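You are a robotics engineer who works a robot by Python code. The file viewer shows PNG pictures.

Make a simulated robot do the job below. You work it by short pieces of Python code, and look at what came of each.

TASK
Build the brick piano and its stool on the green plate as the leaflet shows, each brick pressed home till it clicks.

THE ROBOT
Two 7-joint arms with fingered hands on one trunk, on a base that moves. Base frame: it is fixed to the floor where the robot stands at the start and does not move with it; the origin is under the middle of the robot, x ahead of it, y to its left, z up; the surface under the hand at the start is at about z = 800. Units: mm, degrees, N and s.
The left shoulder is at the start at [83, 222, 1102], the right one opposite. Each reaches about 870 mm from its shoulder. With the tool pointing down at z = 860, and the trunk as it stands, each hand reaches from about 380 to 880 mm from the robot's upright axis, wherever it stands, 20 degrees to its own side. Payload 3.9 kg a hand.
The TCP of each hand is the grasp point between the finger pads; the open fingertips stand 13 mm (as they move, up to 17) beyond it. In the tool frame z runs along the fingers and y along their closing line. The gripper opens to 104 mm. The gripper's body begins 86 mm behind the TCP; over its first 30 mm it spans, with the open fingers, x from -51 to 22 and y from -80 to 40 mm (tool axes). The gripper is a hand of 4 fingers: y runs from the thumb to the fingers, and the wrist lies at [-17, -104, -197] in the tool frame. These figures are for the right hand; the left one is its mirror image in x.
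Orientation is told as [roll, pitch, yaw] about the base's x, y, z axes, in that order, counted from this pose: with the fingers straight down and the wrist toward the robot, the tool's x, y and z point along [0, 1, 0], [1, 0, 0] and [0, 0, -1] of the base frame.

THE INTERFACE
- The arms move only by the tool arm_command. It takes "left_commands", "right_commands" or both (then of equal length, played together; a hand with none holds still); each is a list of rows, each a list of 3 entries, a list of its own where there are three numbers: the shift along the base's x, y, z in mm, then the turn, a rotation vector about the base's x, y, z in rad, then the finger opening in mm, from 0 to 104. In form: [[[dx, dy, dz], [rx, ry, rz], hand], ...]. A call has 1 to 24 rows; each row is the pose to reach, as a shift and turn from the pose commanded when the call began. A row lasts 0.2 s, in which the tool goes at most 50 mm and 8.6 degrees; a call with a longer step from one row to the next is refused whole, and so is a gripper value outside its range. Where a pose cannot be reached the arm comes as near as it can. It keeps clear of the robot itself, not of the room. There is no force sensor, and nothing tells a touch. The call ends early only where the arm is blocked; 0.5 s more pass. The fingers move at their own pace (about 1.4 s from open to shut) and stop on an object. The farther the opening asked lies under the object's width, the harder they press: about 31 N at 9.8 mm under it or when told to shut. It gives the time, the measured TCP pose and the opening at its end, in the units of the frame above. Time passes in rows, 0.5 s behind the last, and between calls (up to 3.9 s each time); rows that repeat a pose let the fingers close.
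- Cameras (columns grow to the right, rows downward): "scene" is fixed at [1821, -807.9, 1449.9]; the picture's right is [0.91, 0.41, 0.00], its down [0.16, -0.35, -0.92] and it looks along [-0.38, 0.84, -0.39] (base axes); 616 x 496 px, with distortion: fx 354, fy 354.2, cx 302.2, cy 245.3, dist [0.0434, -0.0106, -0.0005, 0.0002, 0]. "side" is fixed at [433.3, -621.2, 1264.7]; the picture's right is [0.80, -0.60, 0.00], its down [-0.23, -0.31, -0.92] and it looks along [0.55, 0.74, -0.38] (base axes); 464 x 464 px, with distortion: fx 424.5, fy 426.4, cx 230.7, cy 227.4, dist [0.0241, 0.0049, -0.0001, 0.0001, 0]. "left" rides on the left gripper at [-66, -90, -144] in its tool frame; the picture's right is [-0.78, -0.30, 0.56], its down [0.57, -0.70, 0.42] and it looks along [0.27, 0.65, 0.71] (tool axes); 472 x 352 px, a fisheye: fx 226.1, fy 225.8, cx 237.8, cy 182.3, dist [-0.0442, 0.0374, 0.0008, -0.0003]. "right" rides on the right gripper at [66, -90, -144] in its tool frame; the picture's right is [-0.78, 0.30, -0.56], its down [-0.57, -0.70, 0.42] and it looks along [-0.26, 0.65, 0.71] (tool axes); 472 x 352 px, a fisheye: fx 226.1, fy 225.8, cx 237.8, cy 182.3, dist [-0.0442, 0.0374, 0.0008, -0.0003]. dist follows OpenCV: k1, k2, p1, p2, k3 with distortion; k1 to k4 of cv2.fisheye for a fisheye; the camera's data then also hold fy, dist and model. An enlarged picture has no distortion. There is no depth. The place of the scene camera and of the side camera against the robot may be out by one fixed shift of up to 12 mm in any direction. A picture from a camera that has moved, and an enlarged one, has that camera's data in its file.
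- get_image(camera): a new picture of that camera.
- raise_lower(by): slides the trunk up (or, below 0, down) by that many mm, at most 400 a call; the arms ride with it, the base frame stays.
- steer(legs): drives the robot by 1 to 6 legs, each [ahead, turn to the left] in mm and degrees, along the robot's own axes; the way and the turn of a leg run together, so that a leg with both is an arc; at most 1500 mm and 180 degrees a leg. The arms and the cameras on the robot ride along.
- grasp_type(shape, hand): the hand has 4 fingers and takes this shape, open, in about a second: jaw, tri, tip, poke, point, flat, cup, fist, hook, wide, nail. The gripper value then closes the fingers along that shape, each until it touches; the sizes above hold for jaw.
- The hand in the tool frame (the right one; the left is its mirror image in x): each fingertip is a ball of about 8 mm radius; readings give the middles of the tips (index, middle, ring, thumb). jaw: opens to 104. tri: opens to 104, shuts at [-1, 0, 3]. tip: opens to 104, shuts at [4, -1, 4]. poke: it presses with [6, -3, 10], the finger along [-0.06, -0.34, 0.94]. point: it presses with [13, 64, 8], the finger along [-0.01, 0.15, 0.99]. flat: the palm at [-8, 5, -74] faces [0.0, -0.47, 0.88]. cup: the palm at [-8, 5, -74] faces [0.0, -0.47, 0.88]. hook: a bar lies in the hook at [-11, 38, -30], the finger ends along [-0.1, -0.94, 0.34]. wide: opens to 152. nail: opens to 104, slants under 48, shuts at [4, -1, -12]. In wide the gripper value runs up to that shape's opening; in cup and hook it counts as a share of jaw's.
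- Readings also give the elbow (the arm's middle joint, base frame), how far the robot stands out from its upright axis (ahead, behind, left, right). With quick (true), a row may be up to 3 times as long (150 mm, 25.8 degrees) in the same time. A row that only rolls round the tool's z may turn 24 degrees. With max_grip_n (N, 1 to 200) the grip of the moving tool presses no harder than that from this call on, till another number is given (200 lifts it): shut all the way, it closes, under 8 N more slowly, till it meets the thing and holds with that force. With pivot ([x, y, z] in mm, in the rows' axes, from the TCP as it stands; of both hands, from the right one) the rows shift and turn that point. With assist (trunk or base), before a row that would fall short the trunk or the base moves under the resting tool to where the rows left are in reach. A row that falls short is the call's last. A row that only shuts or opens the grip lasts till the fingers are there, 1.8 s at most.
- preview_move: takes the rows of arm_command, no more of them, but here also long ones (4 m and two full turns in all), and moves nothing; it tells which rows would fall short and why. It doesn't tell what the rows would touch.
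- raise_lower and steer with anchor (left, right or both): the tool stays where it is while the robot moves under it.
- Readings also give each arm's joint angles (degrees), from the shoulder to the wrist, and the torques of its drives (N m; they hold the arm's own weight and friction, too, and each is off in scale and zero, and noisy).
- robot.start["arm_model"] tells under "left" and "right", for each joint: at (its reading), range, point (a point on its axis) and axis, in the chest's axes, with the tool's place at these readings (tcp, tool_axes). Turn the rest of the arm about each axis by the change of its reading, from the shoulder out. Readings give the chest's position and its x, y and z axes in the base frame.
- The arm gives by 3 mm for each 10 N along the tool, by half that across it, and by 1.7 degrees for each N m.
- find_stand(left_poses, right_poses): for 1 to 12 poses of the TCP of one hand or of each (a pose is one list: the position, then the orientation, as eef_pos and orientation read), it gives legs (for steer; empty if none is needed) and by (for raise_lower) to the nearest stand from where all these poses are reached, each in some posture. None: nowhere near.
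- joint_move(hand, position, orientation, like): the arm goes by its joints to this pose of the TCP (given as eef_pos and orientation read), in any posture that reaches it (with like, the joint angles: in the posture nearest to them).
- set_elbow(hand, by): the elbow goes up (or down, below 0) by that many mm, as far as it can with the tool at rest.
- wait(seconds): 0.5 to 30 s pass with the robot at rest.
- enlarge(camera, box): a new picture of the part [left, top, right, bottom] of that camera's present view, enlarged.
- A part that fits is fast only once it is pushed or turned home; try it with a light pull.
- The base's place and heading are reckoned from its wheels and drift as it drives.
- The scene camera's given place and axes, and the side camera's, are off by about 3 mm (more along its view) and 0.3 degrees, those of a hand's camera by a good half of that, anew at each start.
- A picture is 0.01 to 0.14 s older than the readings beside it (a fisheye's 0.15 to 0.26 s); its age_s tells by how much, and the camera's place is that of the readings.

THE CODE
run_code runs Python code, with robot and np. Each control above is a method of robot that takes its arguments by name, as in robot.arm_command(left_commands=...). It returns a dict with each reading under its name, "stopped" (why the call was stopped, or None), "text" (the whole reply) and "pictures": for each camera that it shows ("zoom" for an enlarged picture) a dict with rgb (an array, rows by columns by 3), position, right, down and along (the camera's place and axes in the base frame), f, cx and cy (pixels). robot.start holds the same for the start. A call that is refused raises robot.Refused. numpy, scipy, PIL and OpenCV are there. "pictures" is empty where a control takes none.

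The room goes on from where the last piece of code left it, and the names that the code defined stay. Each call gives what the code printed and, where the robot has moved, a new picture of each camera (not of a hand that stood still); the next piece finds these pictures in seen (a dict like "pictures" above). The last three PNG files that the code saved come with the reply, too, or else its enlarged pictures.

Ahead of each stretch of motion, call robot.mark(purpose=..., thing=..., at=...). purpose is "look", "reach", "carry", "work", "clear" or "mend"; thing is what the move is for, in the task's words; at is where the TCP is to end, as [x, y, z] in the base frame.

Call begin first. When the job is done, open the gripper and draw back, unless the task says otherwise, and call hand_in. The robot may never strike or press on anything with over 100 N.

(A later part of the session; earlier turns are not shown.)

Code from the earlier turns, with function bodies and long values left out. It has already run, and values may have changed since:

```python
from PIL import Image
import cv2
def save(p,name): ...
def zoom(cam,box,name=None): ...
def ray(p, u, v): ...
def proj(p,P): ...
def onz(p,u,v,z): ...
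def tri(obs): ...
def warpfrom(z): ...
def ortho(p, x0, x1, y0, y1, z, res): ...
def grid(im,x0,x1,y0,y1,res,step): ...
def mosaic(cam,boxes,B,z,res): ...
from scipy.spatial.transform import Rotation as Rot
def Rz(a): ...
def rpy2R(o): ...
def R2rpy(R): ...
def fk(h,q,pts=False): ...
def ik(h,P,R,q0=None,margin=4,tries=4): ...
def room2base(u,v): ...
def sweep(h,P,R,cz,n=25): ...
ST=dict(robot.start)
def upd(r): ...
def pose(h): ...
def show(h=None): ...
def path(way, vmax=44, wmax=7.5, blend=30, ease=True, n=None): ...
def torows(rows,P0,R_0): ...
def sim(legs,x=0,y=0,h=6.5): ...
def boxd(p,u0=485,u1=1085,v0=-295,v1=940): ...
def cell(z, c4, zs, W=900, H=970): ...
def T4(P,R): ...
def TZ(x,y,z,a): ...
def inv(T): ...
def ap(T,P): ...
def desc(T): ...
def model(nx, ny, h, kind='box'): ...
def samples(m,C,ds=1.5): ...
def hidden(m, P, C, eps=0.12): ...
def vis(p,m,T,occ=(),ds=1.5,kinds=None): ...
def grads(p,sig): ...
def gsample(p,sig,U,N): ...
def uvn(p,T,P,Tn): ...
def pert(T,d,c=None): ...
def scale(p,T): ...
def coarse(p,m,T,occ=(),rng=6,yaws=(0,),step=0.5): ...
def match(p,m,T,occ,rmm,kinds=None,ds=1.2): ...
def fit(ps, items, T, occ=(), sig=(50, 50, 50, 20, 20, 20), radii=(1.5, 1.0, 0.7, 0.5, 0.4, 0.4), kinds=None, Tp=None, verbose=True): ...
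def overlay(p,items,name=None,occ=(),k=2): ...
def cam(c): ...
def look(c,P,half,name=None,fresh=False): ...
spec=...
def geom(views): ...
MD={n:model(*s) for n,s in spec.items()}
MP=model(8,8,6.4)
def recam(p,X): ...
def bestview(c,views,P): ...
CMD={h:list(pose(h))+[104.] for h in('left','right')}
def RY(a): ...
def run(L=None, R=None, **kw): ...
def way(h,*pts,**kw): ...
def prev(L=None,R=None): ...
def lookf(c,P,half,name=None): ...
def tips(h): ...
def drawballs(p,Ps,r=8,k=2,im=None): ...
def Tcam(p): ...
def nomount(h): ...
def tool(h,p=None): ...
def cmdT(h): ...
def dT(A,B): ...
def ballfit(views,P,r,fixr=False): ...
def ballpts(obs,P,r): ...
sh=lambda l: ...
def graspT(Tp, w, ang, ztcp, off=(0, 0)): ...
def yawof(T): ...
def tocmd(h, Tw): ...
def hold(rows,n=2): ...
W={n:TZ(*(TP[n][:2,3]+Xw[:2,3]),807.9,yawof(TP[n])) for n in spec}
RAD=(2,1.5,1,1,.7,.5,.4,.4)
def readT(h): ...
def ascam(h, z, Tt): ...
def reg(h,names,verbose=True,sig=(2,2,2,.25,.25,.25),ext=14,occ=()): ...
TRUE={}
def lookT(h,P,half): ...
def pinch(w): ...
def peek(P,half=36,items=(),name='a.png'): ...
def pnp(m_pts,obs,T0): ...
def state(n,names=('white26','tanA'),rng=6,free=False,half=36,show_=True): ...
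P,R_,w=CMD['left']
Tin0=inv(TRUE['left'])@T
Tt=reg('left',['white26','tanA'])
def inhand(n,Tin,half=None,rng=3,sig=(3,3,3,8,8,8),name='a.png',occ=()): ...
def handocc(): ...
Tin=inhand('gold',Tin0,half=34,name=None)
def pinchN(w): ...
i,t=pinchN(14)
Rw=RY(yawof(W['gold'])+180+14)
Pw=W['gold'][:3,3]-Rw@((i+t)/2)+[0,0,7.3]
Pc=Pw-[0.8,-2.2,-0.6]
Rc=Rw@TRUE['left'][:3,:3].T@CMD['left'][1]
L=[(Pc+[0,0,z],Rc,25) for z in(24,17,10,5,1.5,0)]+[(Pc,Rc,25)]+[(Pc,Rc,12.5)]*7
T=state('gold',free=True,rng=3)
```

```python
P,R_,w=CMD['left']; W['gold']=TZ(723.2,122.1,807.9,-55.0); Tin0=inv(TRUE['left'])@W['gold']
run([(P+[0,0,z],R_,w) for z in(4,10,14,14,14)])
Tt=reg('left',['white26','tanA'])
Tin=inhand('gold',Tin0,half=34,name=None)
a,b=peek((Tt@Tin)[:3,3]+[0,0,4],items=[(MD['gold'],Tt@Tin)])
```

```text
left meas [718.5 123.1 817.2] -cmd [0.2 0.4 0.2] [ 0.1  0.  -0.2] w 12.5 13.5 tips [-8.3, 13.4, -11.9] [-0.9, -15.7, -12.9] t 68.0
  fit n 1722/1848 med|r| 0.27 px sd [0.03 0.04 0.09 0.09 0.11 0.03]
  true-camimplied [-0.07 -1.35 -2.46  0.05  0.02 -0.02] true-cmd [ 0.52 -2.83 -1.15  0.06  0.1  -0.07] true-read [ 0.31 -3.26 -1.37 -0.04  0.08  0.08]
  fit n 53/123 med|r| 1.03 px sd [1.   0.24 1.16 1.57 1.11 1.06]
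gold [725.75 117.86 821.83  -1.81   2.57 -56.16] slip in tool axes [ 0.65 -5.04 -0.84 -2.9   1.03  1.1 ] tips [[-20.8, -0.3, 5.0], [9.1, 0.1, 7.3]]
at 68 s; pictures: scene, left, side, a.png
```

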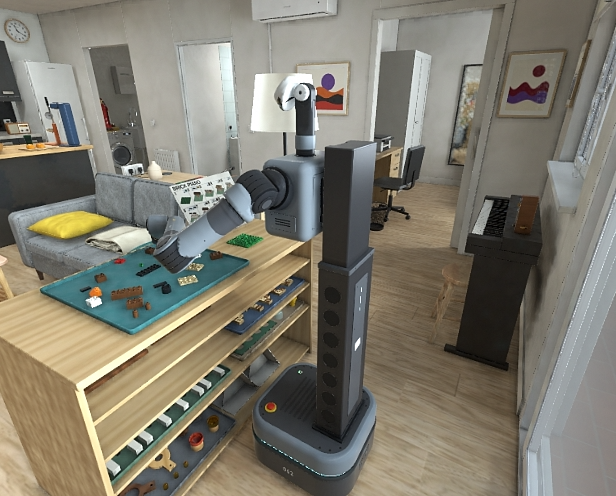

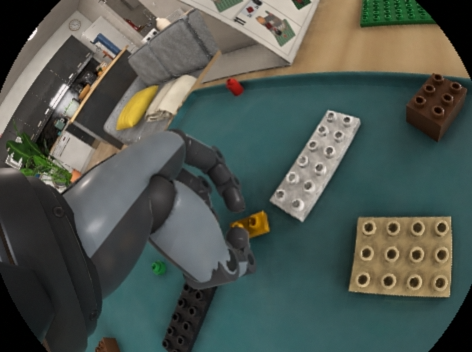

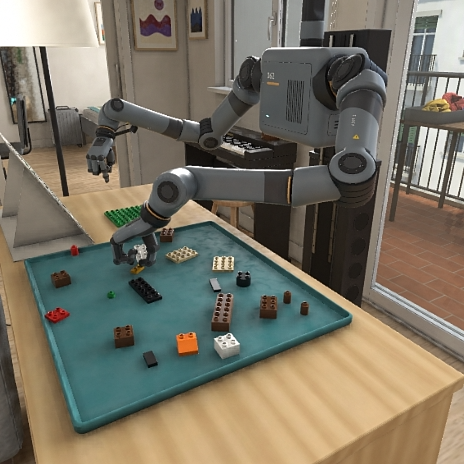

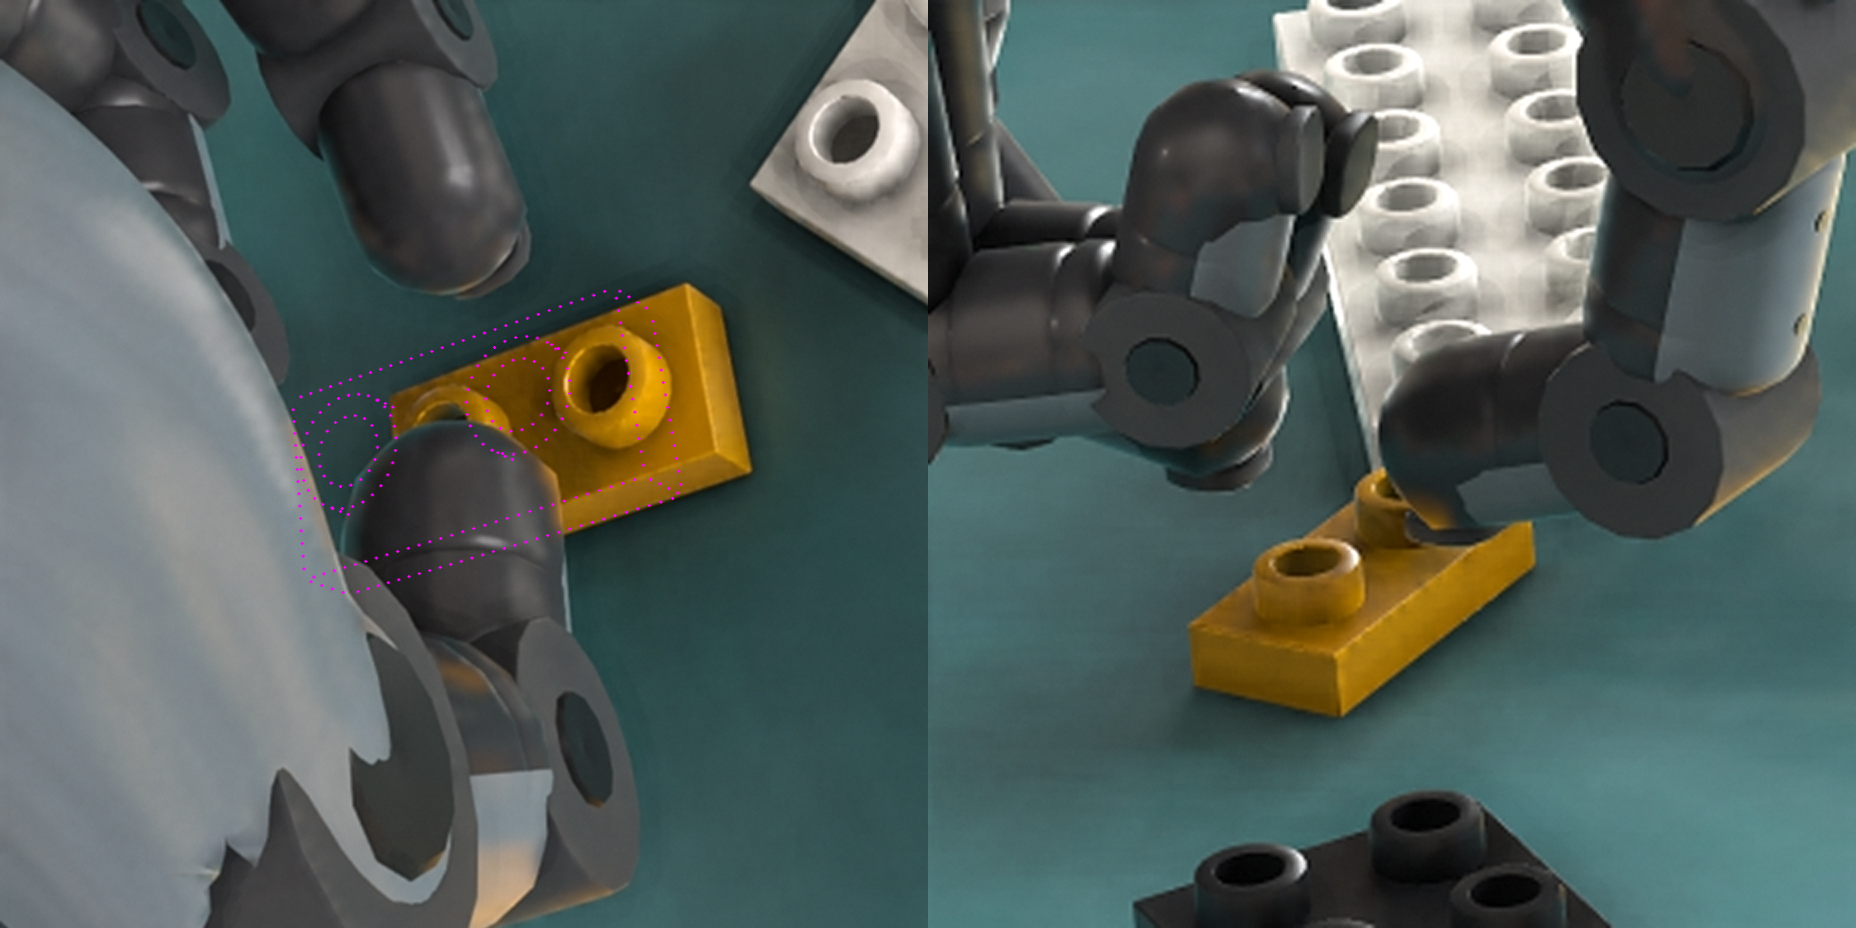

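```python
W['gold']=state('gold',show_=False)
i,t=pinchN(14); Rw=RY(yawof(W['gold'])+180+14)
Pw=W['gold'][:3,3]-Rw@((i+t)/2)+[0,0,4.0]
Pc=Pw-[1.2,-2.4,-0.4]; Rc=Rw@TRUE['left'][:3,:3].T@CMD['left'][1]; print(Pc)
L=[(Pc+[0,0,z],Rc,25) for z in(17,15,9,4,1,0)]+[(Pc,Rc,25)]
run(L)
T=state('gold',rng=3)
```

```text
fit n 1722/1848 med|r| 0.27 px sd [0.03 0.04 0.09 0.09 0.11 0.03]
  true-camimplied [-0.07 -1.35 -2.46  0.05  0.02 -0.02] true-cmd [ 0.52 -2.84 -1.15  0.06  0.1  -0.07] true-read [ 0.31 -3.26 -1.37 -0.04  0.08  0.08]
  fit n 156/206 med|r| 0.53 px sd [0.09 0.05 0.1  0.1  0.1  0.3 ]
gold [723.2  122.23 807.88   0.    -0.01 -54.99] moved [-0.    0.13 -0.02 -0.   -0.01  0.01]
tips in part frame [[-15.6, -0.1, 19.9], [14.5, -0.3, 20.8]] torq [14.69, 5.38, 8.68, 5.27, -0.82, 0.76, 0.02]
[718.75306782 121.69689084 799.47645755]
left meas [720.2 121.4 802.6] -cmd [ 1.4 -0.3  3.1] [ 0.3  0.3 -0.1] w 25 26.5 tips [-8.8, 18.7, -12.4] [-0.6, -21.9, -13.2] t 69.5
  fit n 1794/1931 med|r| 0.27 px sd [0.03 0.04 0.08 0.09 0.1  0.03]
  true-camimplied [-0.32 -1.13 -0.92 -0.05 -0.02 -0.06] true-cmd [ 0.69 -1.63  2.8   0.22  0.17 -0.06] true-read [-0.76 -1.33 -0.32 -0.11 -0.1   0.02]
  fit n 192/206 med|r| 0.55 px sd [0.1  0.05 0.1  0.1  0.1  0.26]
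gold [723.11 122.24 807.86   0.01  -0.02 -55.17] moved [-0.09  0.   -0.03 -0.   -0.01 -0.18]
tips in part frame [[-20.6, -0.3, 6.9], [20.8, 1.7, 7.6]] torq [12.26, 5.26, 5.82, 3.99, -0.43, 0.27, -0.1]
at 70 s; pictures: scene, left, side, a.png
```

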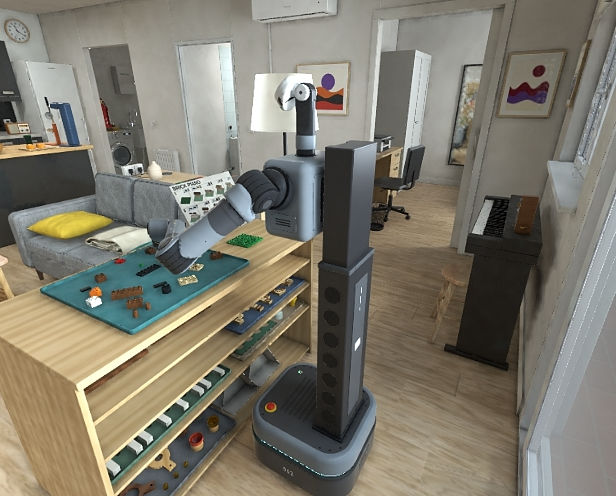

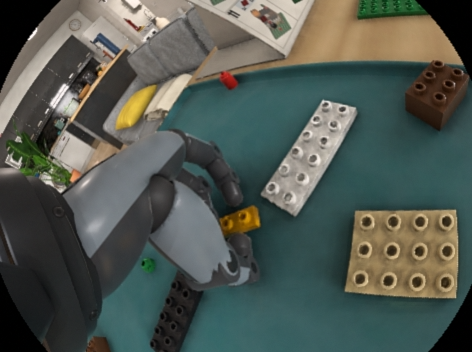

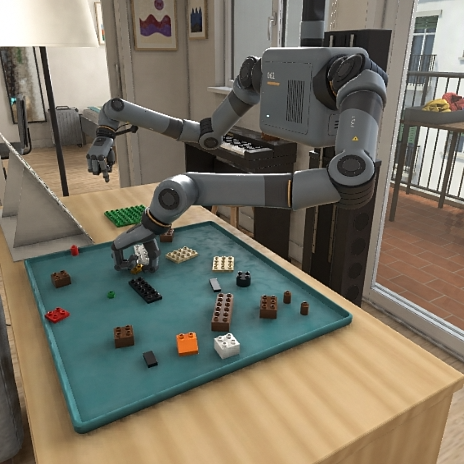

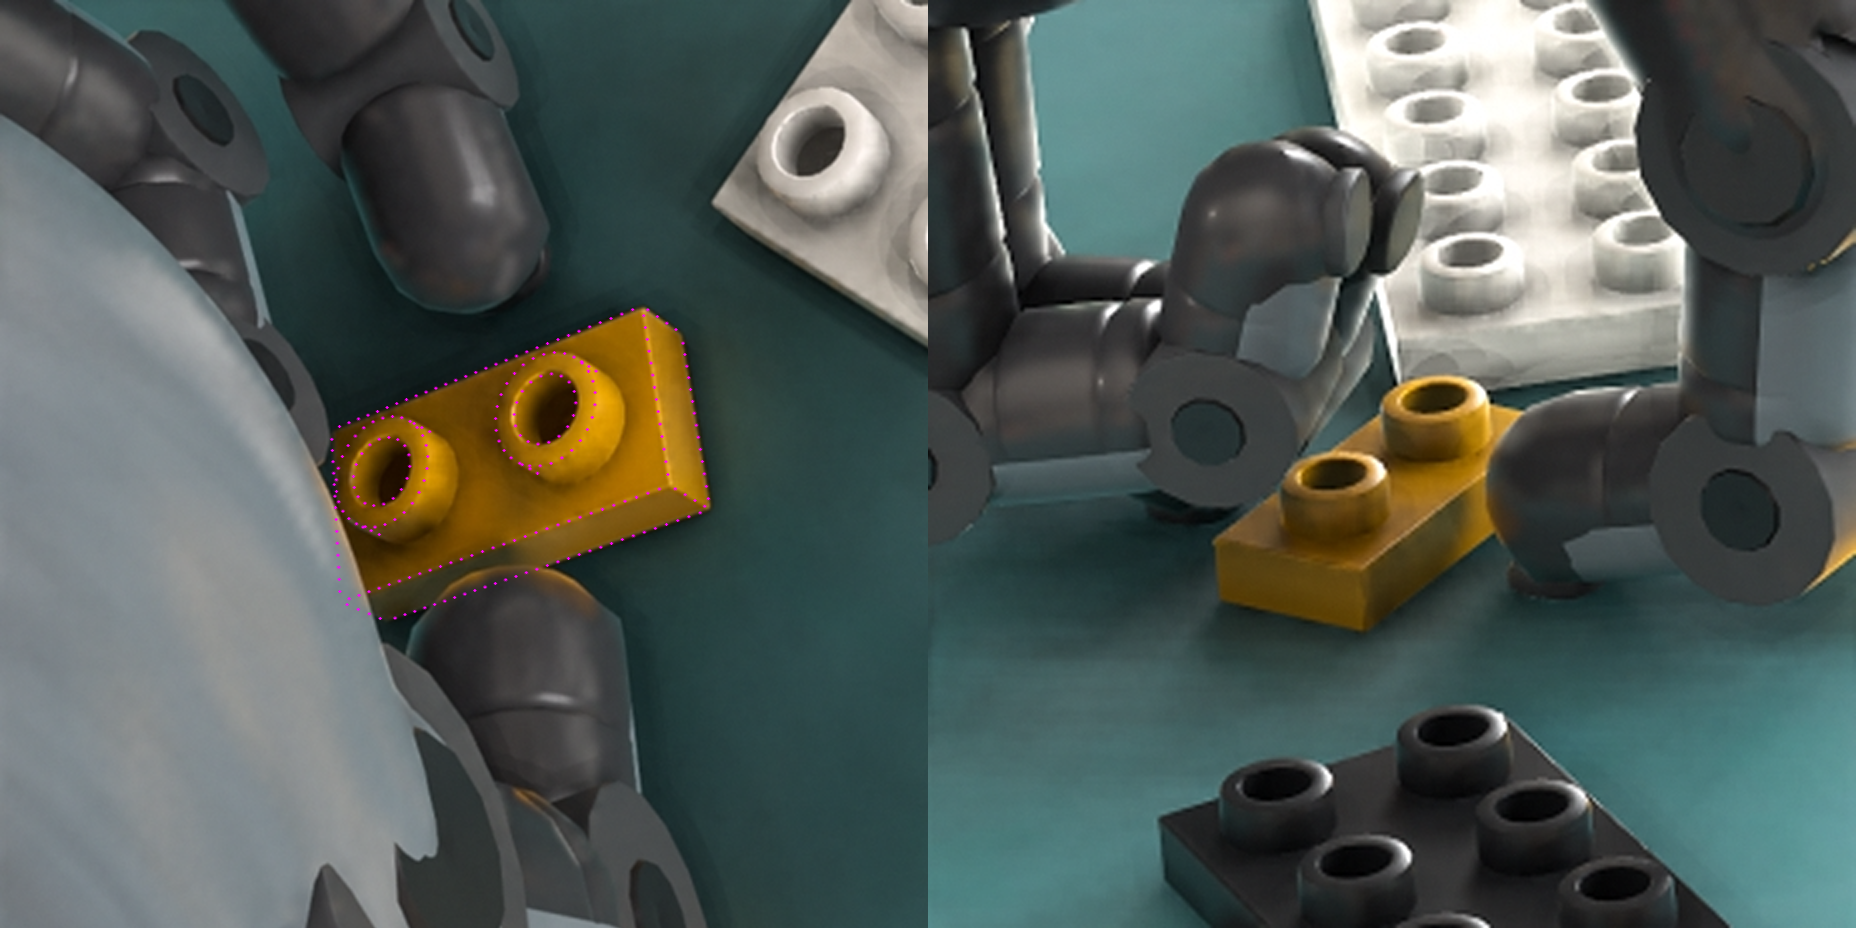

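```python
P,R_,w=CMD['left']
run([(P,R_,0)]*7,max_grip_n=4)
T=state('gold',free=True,rng=3)
```

```text
left meas [717.6 122.7 803. ] -cmd [-1.2  1.   3.5] [ 0.3  0.3 -0.1] w 0 6.3 tips [-8.4, 7.1, -13.0] [0.0, -13.3, -14.3] t 71.4
  fit n 1791/1916 med|r| 0.27 px sd [0.03 0.04 0.08 0.09 0.1  0.03]
  true-camimplied [ 0.8  -0.96 -1.08  0.03 -0.   -0.08] true-cmd [ 0.06 -1.07  2.46  0.31  0.24 -0.1 ] true-read [ 1.21 -2.08 -1.07 -0.02 -0.02 -0.02]
  fit n 130/204 med|r| 0.99 px sd [0.73 0.14 0.83 0.91 0.74 0.46]
gold [726.1  121.38 810.93   5.21  -0.84 -59.25] moved [ 2.9  -0.86  3.05  2.12 -4.82 -4.22]
tips in part frame [[-12.3, -0.5, 4.3], [9.7, -2.0, 5.3]] torq [11.29, 5.04, 5.85, 3.53, -0.52, -0.11, -0.12]
at 71 s; pictures: scene, left, side, a.png
```

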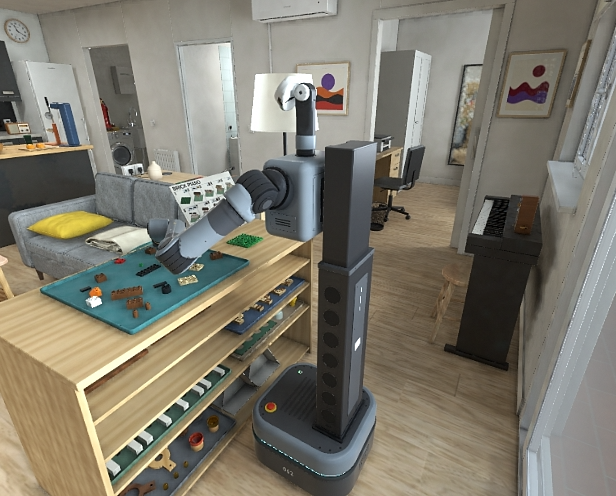

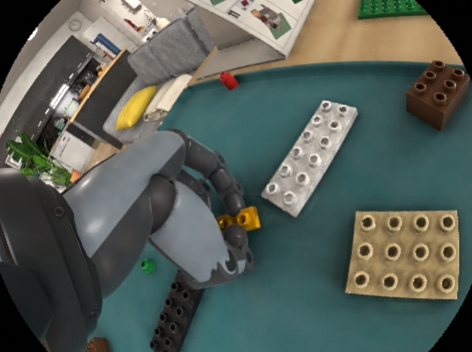

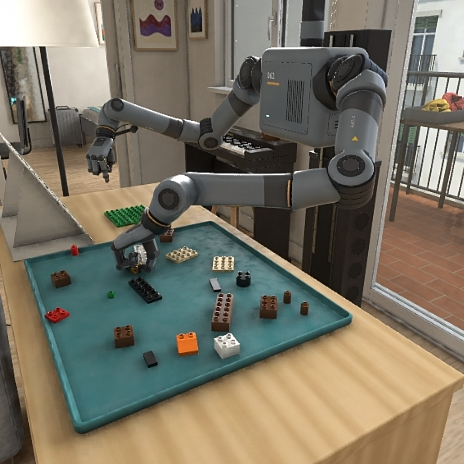

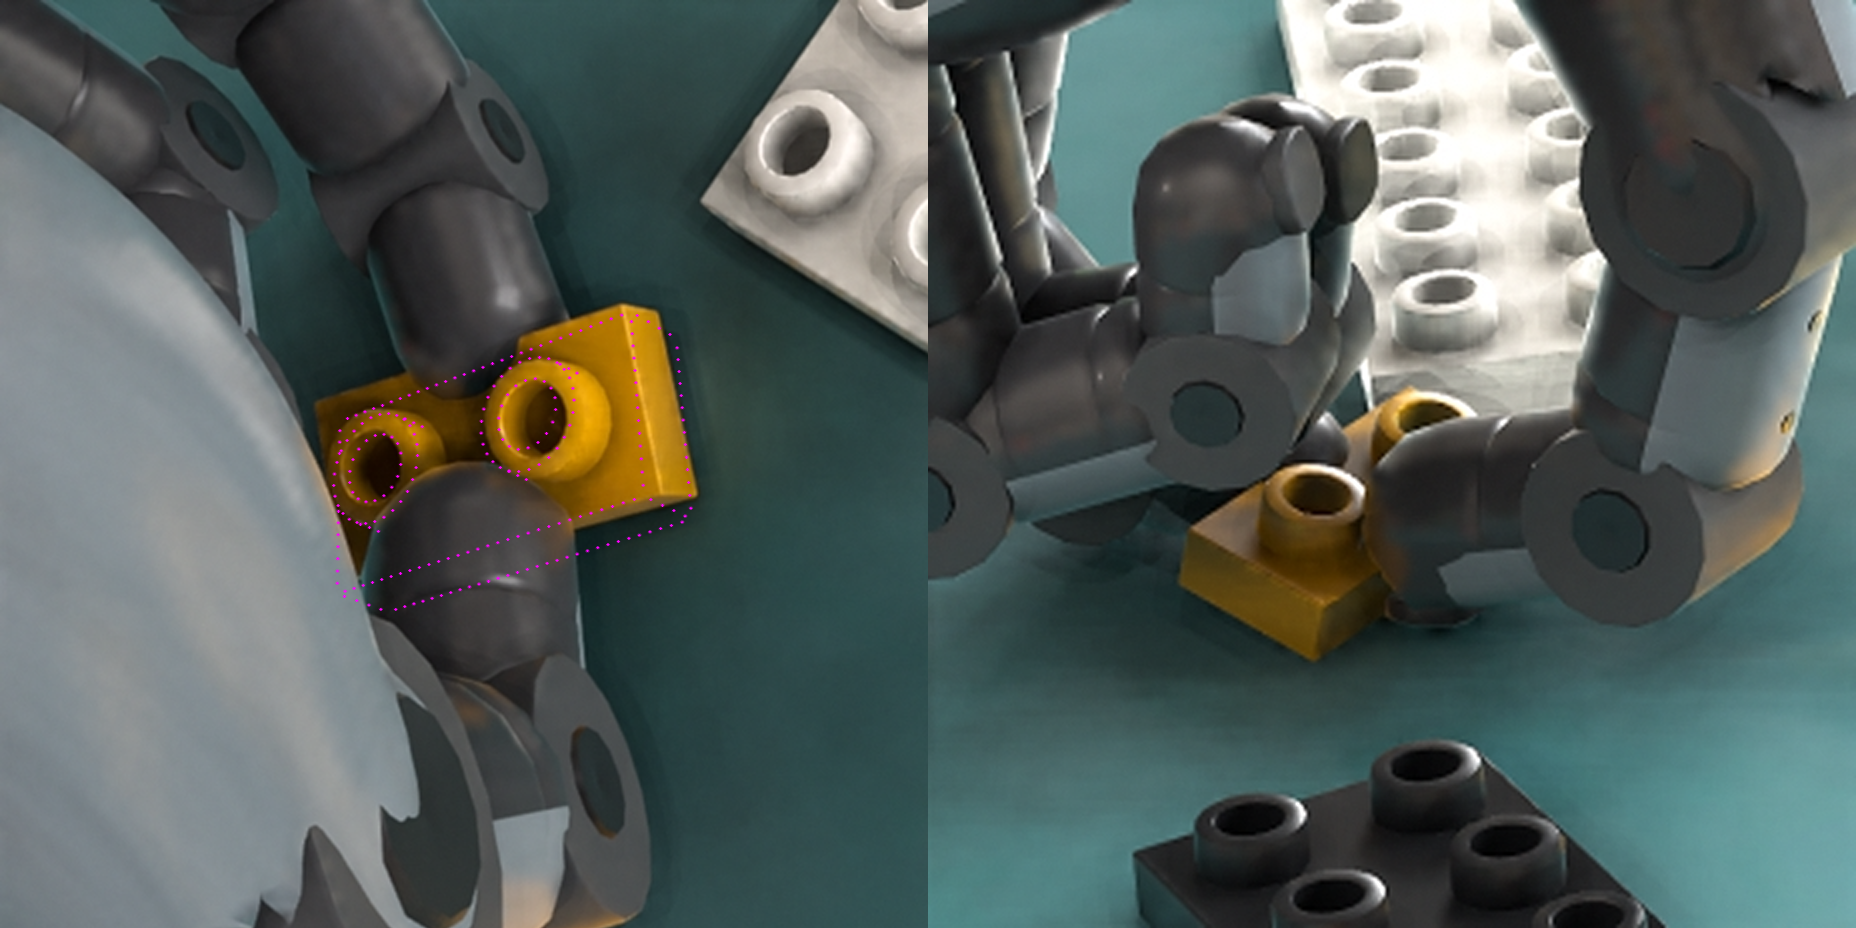

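```python
P,R_,w=CMD['left']
Tin0=inv(TRUE['left'])@W['gold']@T4([0,0,2.2],Rot.from_euler('y',16,degrees=True).as_matrix())
run([(P+[0,0,z],R_,w) for z in(8,16,22,22,22)])
Tt=reg('left',['white26','tanA'])
Tin=inhand('gold',Tin0,half=34,name=None)
a,b=peek((Tt@Tin)[:3,3]+[0,0,4],items=[(MD['gold'],Tt@Tin)])
```

```text
left meas [717.8 120.5 821.2] -cmd [-1.  -1.2 -0.3] [0.1 0.  0. ] w 0 2.5 tips [-7.6, 6.1, -11.4] [0.1, -14.3, -12.8] t 72.6
  fit n 1746/1870 med|r| 0.27 px sd [0.03 0.04 0.09 0.09 0.11 0.03]
  true-camimplied [ 0.69  0.07 -2.66 -0.01  0.04 -0.09] true-cmd [-0.44 -1.87 -2.35  0.08  0.07 -0.08] true-read [ 0.52 -0.68 -2.08 -0.05  0.04 -0.1 ]
  fit n 126/131 med|r| 0.35 px sd [0.49 0.12 0.6  0.62 0.6  0.34]
gold [723.61 121.26 826.19   0.62  27.99 -60.16] slip in tool axes [ -0.45  -0.84   1.08 -11.61  -4.04   5.4 ] tips [[-10.5, -0.1, -0.7], [8.0, -0.6, 10.8]]
at 73 s; pictures: scene, left, side, a.png
```

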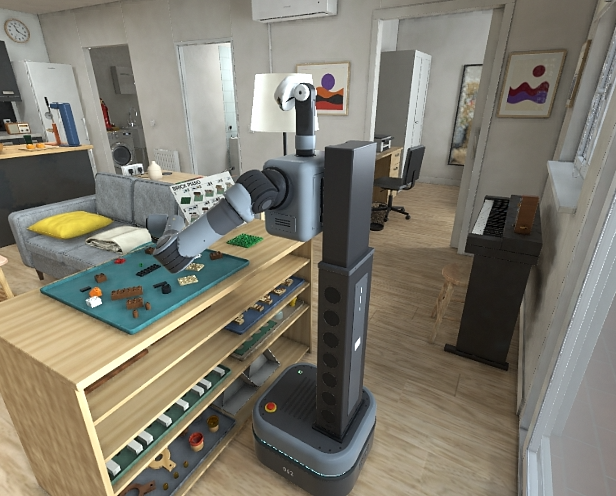

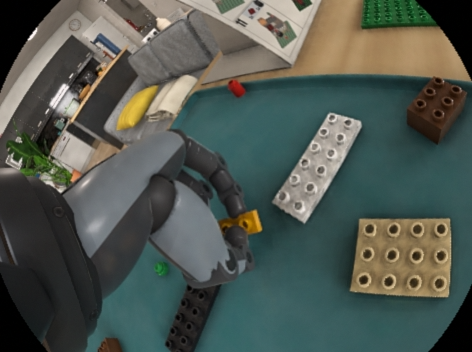

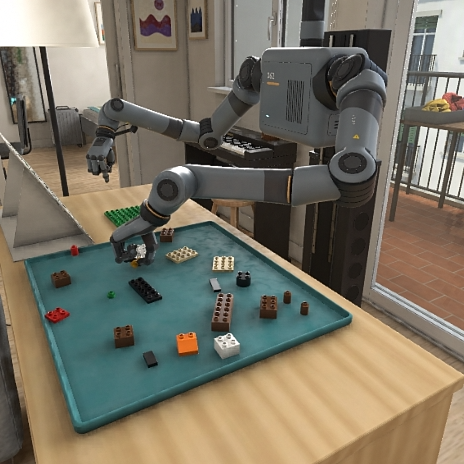

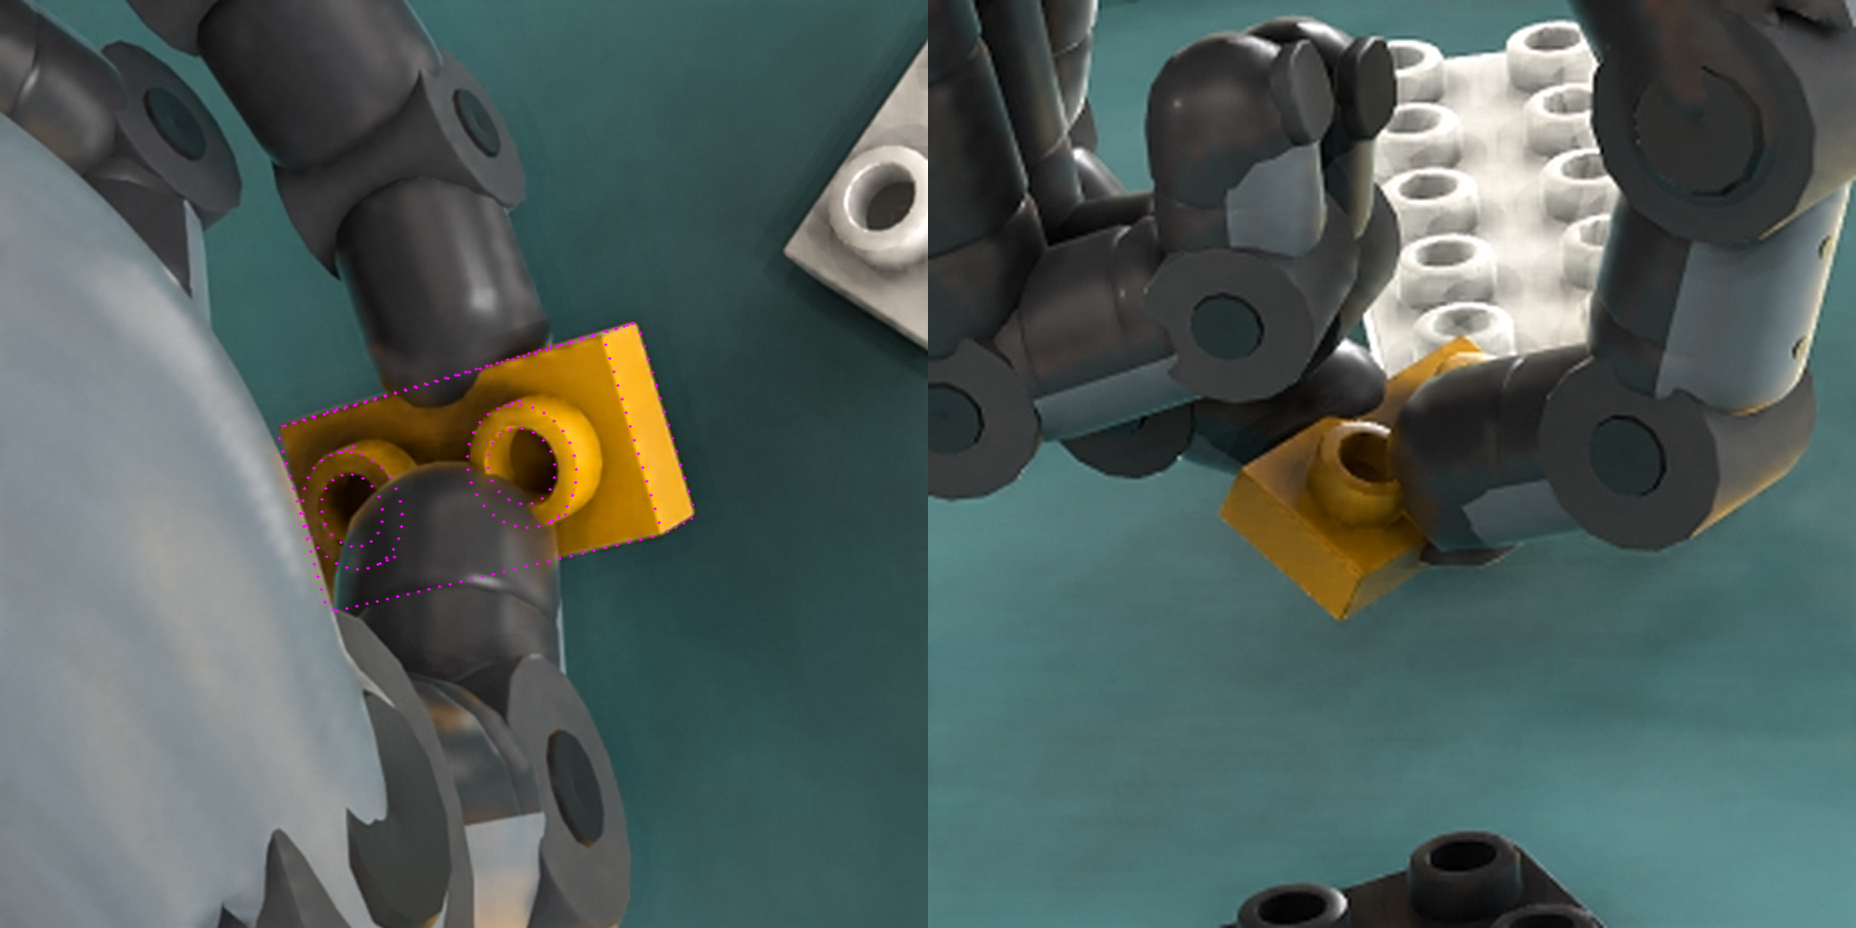

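```python
robot.mark(purpose='carry',thing='yellow 1x2 plate',at=[833,478,815])
MD['plate']=MP; spec['plate']=(8,8,6.4,'box'); W['plate']=TZ(841.3,477.8,801.4,-0.45)
H0=6.4
GOAL=dict(b26=(-32,0,0),gold=(-8,0,0),leg1=(8,-40,0),leg2=(8,40,0),tanA=(-16,24,19.2),tanB=(-16,-24,19.2),white26=(0,0,25.6),tile12=(-8,-32,32),tile13=(-8,24,32),b23a=(-32,24,25.6),b23b=(-32,-24,25.6),b22a=(-32,32,44.8),b22b=(-32,-32,44.8),white22=(-32,0,44.8),black26=(-32,0,64),orange=(-32,-32,70.4),red11=(-40,40,70.4),green=(-40,40,89.6),blackround=(48,0,0),red22=(48,0,19.2))
def goal(n,dz=0,yaw=0): x,y,z=GOAL[n]; return W['plate']@TZ(x,y,z+H0+dz,yaw)
Tt=TRUE['left']; Tp=Tt@Tin; dyaw=yawof(W['plate'])-yawof(Tp@TZ(0,0,0,90))+90
Rw=Rz(dyaw)@Tt[:3,:3]; Pw=goal('gold',17)[:3,3]-Rw@Tin[:3,3]; print(Pw,R2rpy(Rw))
Rc=Rz(dyaw)@CMD['left'][1]; Pc=Pw-[0.5,-2,-0.5]
P,R_,w=CMD['left']
L=way('left',(P+[5,15,35],R_,0),(Pc+[-3,-40,42],Rc,0),(Pc,Rc,0),blend=25)
prev(L); run(hold(L,2))
Tt=reg('left',['plate'],sig=(4,4,4,.3,.3,.6),occ=[(handocc(),readT('left'))],ext=25)
Tin=inhand('gold',Tin,half=34,name=None)
print('part in goal frame',desc(inv(goal('gold'))@Tt@Tin))
a,b=peek((Tt@Tin)[:3,3]+[0,0,-4],half=45,items=[(MD['gold'],Tt@Tin),(MP,W['plate'])])
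```

```text
[831.89900751 472.55797521 817.7318502 ] [  -0.0340538     0.0059892  -161.00464239]
every row is in reach
left fingertips at the last pose, as now bent (base frame): [[823.0, 480.0, 830.0], [838.0, 465.0, 871.0], [847.0, 448.0, 879.0], [845.0, 479.0, 831.0]]
left meas [830.9 475.7 817.7] -cmd [-0.5  1.1 -0.5] [-0.  0.  0.] w 0.0 2.5 tips [-7.6, 6.1, -11.4] [0.1, -14.3, -12.8] t 76.8
  fit n 1999/2436 med|r| 0.28 px sd [0.05 0.06 0.1  0.11 0.1  0.04]
  true-camimplied [ 3.91  0.06 -0.7   0.12 -0.15  0.06] true-cmd [ 3.86  0.12  0.3   0.01 -0.19  0.11] true-read [ 4.36 -1.02  0.83  0.03 -0.2   0.09]
  fit n 127/135 med|r| 0.46 px sd [0.32 0.39 0.62 0.61 0.66 0.36]
gold [836.55 480.22 825.57  -1.52  29.05  -0.29] slip in tool axes [-0.24 -0.02  0.05 -1.91  1.35 -0.7 ] tips [[-10.5, -0.4, -0.9], [7.8, -1.2, 11.0]]
part in goal frame [ 3.23  2.38 17.77 -1.52 29.05  0.16]
at 77 s; pictures: scene, left, side, a.png
```

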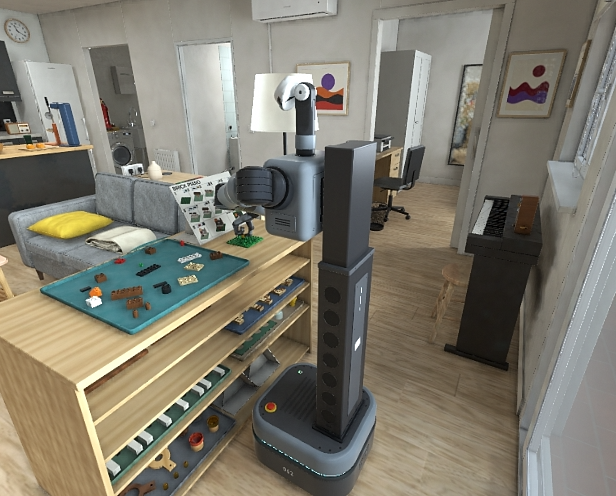

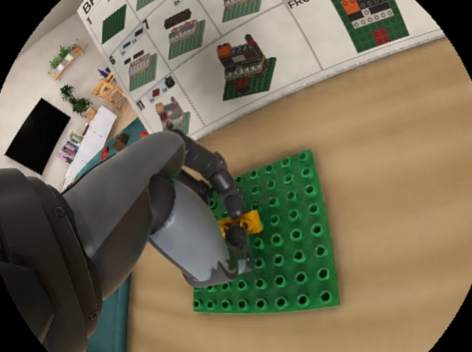

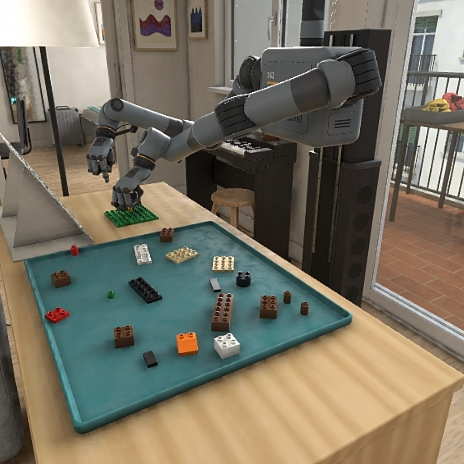

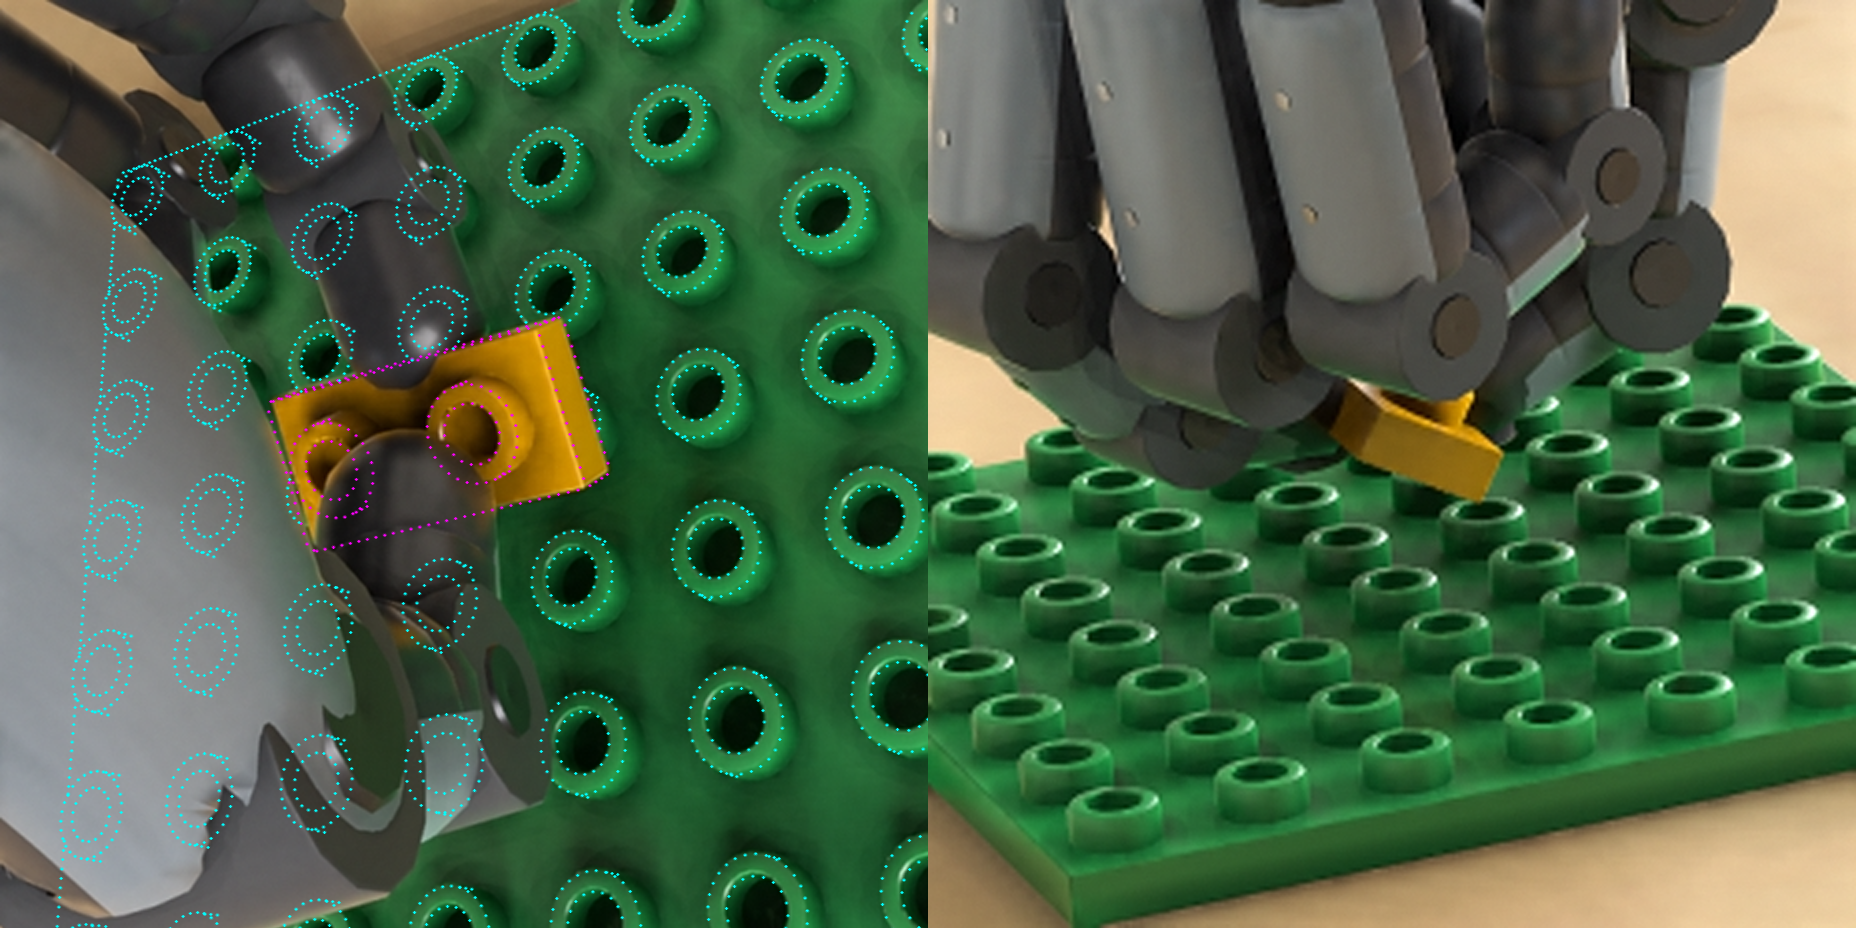

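```python
Sft=TZ(-3.5,-0.6,-1.1,0); W['plate']=Sft@W['plate']; TRUE['left']=Sft@TRUE['left']
def regP(names=('plate',),verbose=True,extra=()):
    return reg('left',list(names),sig=(4,4,4,.3,.3,.6),occ=[(handocc(),readT('left'))]+list(extra),ext=25,verbose=verbose)
def shift(h,d,rows=(.5,.85,1,1,1),dR=None,w=None,**kw):
    P,R_,w0=CMD[h]; w=w0 if w is None else w
    rv=np.zeros(3) if dR is None else np.radians(dR)
    L=[(P+np.array(d,float)*f,Rot.from_rotvec(rv*f).as_matrix()@R_,w) for f in rows]
    return run(**{'L' if h=='left' else 'R':L},**kw)
E=inv(goal('gold'))@TRUE['left']@Tin
shift('left',W['plate'][:3,:3]@(np.array([1.0,0,6.5])-E[:3,3]),rows=(.4,.75,.93,1,1,1))
Tt=regP(); Tin=inhand('gold',Tin,half=30,name=None)
print('part in goal frame',desc(inv(goal('gold'))@Tt@Tin),ST['left_joint torques'])
def peek3(P,half=36,items=(),name='a.png'):
    a=lookT('left',P,half); b=lookf('side',np.array(P)+[1,1,0],half+4); cam('right'); c=look('right',np.array(P)+[1,1,-2],half+4); d=lookf('scene',np.array(P)+[1,1,0],half+4)
    f=lambda im:cv2.resize(im,(700,700),interpolation=cv2.INTER_AREA if im.shape[0]>700 else cv2.INTER_CUBIC)
    Image.fromarray(np.vstack([np.hstack([f(overlay(a,items)),f(b['rgb'])]),np.hstack([f(c['rgb']),f(d['rgb'][:,58:558])])])).save(name); return a,b,c,d
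_=peek3((Tt@Tin)[:3,3]+[0,0,2],half=32,items=[(MD['gold'],Tt@Tin)])
```

```text
left meas [828.6 472.  807.5] -cmd [-0.5 -0.2  0.5] [-0.1  0.1  0. ] w 0.0 2.5 tips [-7.6, 6.1, -11.4] [0.1, -14.3, -12.8] t 78.2
  fit n 1979/2484 med|r| 0.28 px sd [0.05 0.06 0.09 0.11 0.1  0.04]
  true-camimplied [ 0.5  -0.12 -2.31  0.24 -0.07 -0.02] true-cmd [ 0.39 -1.08 -0.53  0.11 -0.12  0.06] true-read [ 0.93 -0.88 -1.06  0.17 -0.22  0.04]
  fit n 126/133 med|r| 0.24 px sd [0.26 0.33 0.52 0.53 0.53 0.3 ]
gold [830.5  476.51 813.17  -1.68  30.33  -1.  ] slip in tool axes [ 0.02  0.37  0.31 -1.22 -0.18  0.58] tips [[-10.3, -0.4, -0.7], [7.7, -1.0, 11.6]]
part in goal frame [ 0.71 -0.75  6.47 -1.68 30.33 -0.55] [14.07, 0.29, 6.0, 0.01, -1.14, -0.08, -0.07]
at 78 s; pictures: scene, left, side, a.png
```

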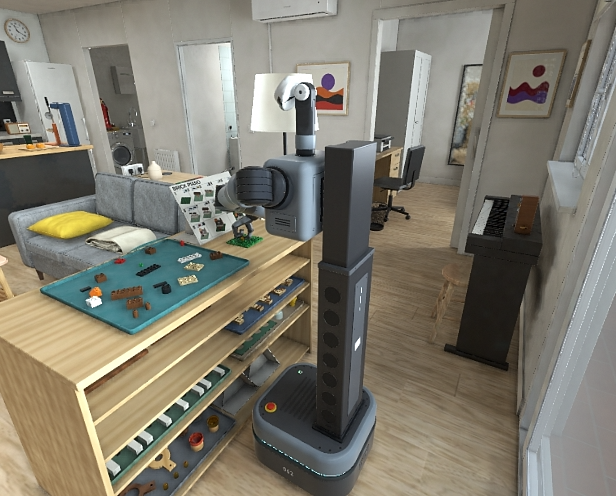

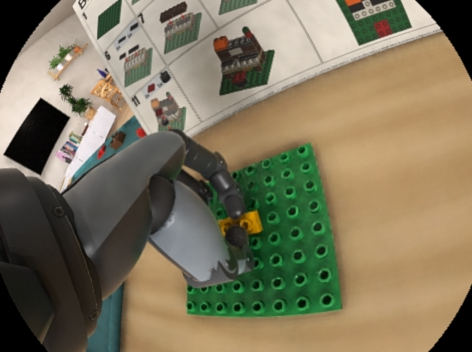

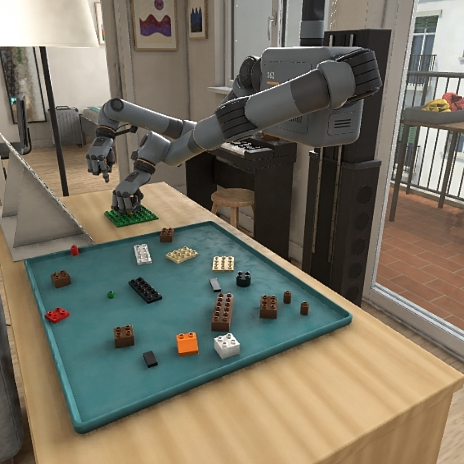

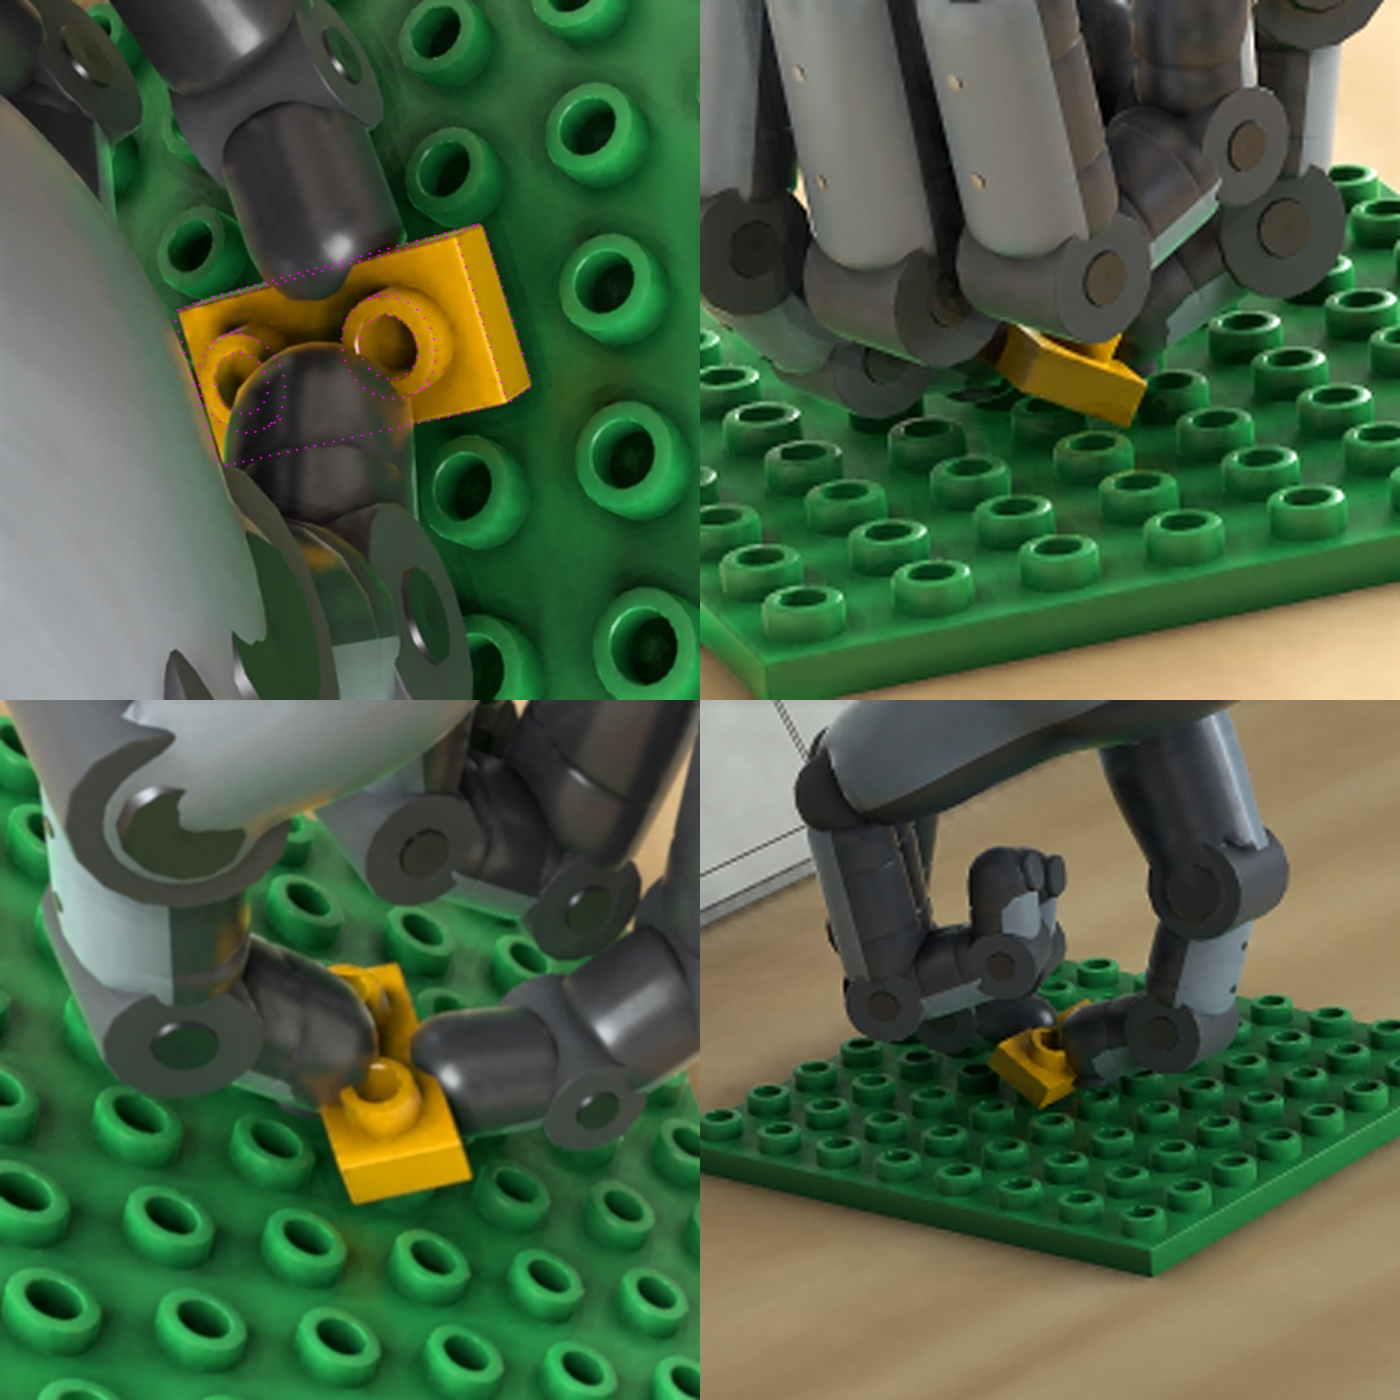

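```python
shift('left',[0.35,0.9,-2.8],rows=(.6,1,1,1))
Tt=regP(); Tin=inhand('gold',Tin,half=30,name=None,sig=(3,3,3,15,15,8))
print('part in goal frame',desc(inv(goal('gold'))@Tt@Tin),ST['left_joint torques'])
_=peek3((Tt@Tin)[:3,3]+[0,0,2],half=30,items=[(MD['gold'],Tt@Tin)])
```

```text
left meas [829.5 472.4 805.1] -cmd [ 0.  -0.7  0.9] [0.  0.1 0. ] w 0.0 2.8 tips [-7.6, 6.1, -11.4] [-0.1, -12.8, -13.3] t 79.1
  fit n 1957/2482 med|r| 0.29 px sd [0.05 0.06 0.09 0.11 0.1  0.04]
  true-camimplied [ 0.17 -1.21 -2.88  0.11  0.05  0.06] true-cmd [ 0.32 -1.69  0.33  0.18 -0.13  0.07] true-read [ 0.32 -0.99 -0.6   0.14 -0.27  0.05]
  fit n 115/123 med|r| 0.24 px sd [0.29 0.34 0.57 0.56 0.54 0.32]
gold [830.82 476.69 811.76  -0.72  29.88  -0.87] slip in tool axes [ 0.11  0.   -0.52  0.68 -0.56  0.36] tips [[-10.1, -0.3, -1.1], [6.5, -1.0, 10.8]]
part in goal frame [ 1.02 -0.57  5.06 -0.72 29.88 -0.42] [12.81, 0.1, 5.58, 1.39, -0.69, 0.1, -0.02]
at 79 s; pictures: scene, side, a.png
```

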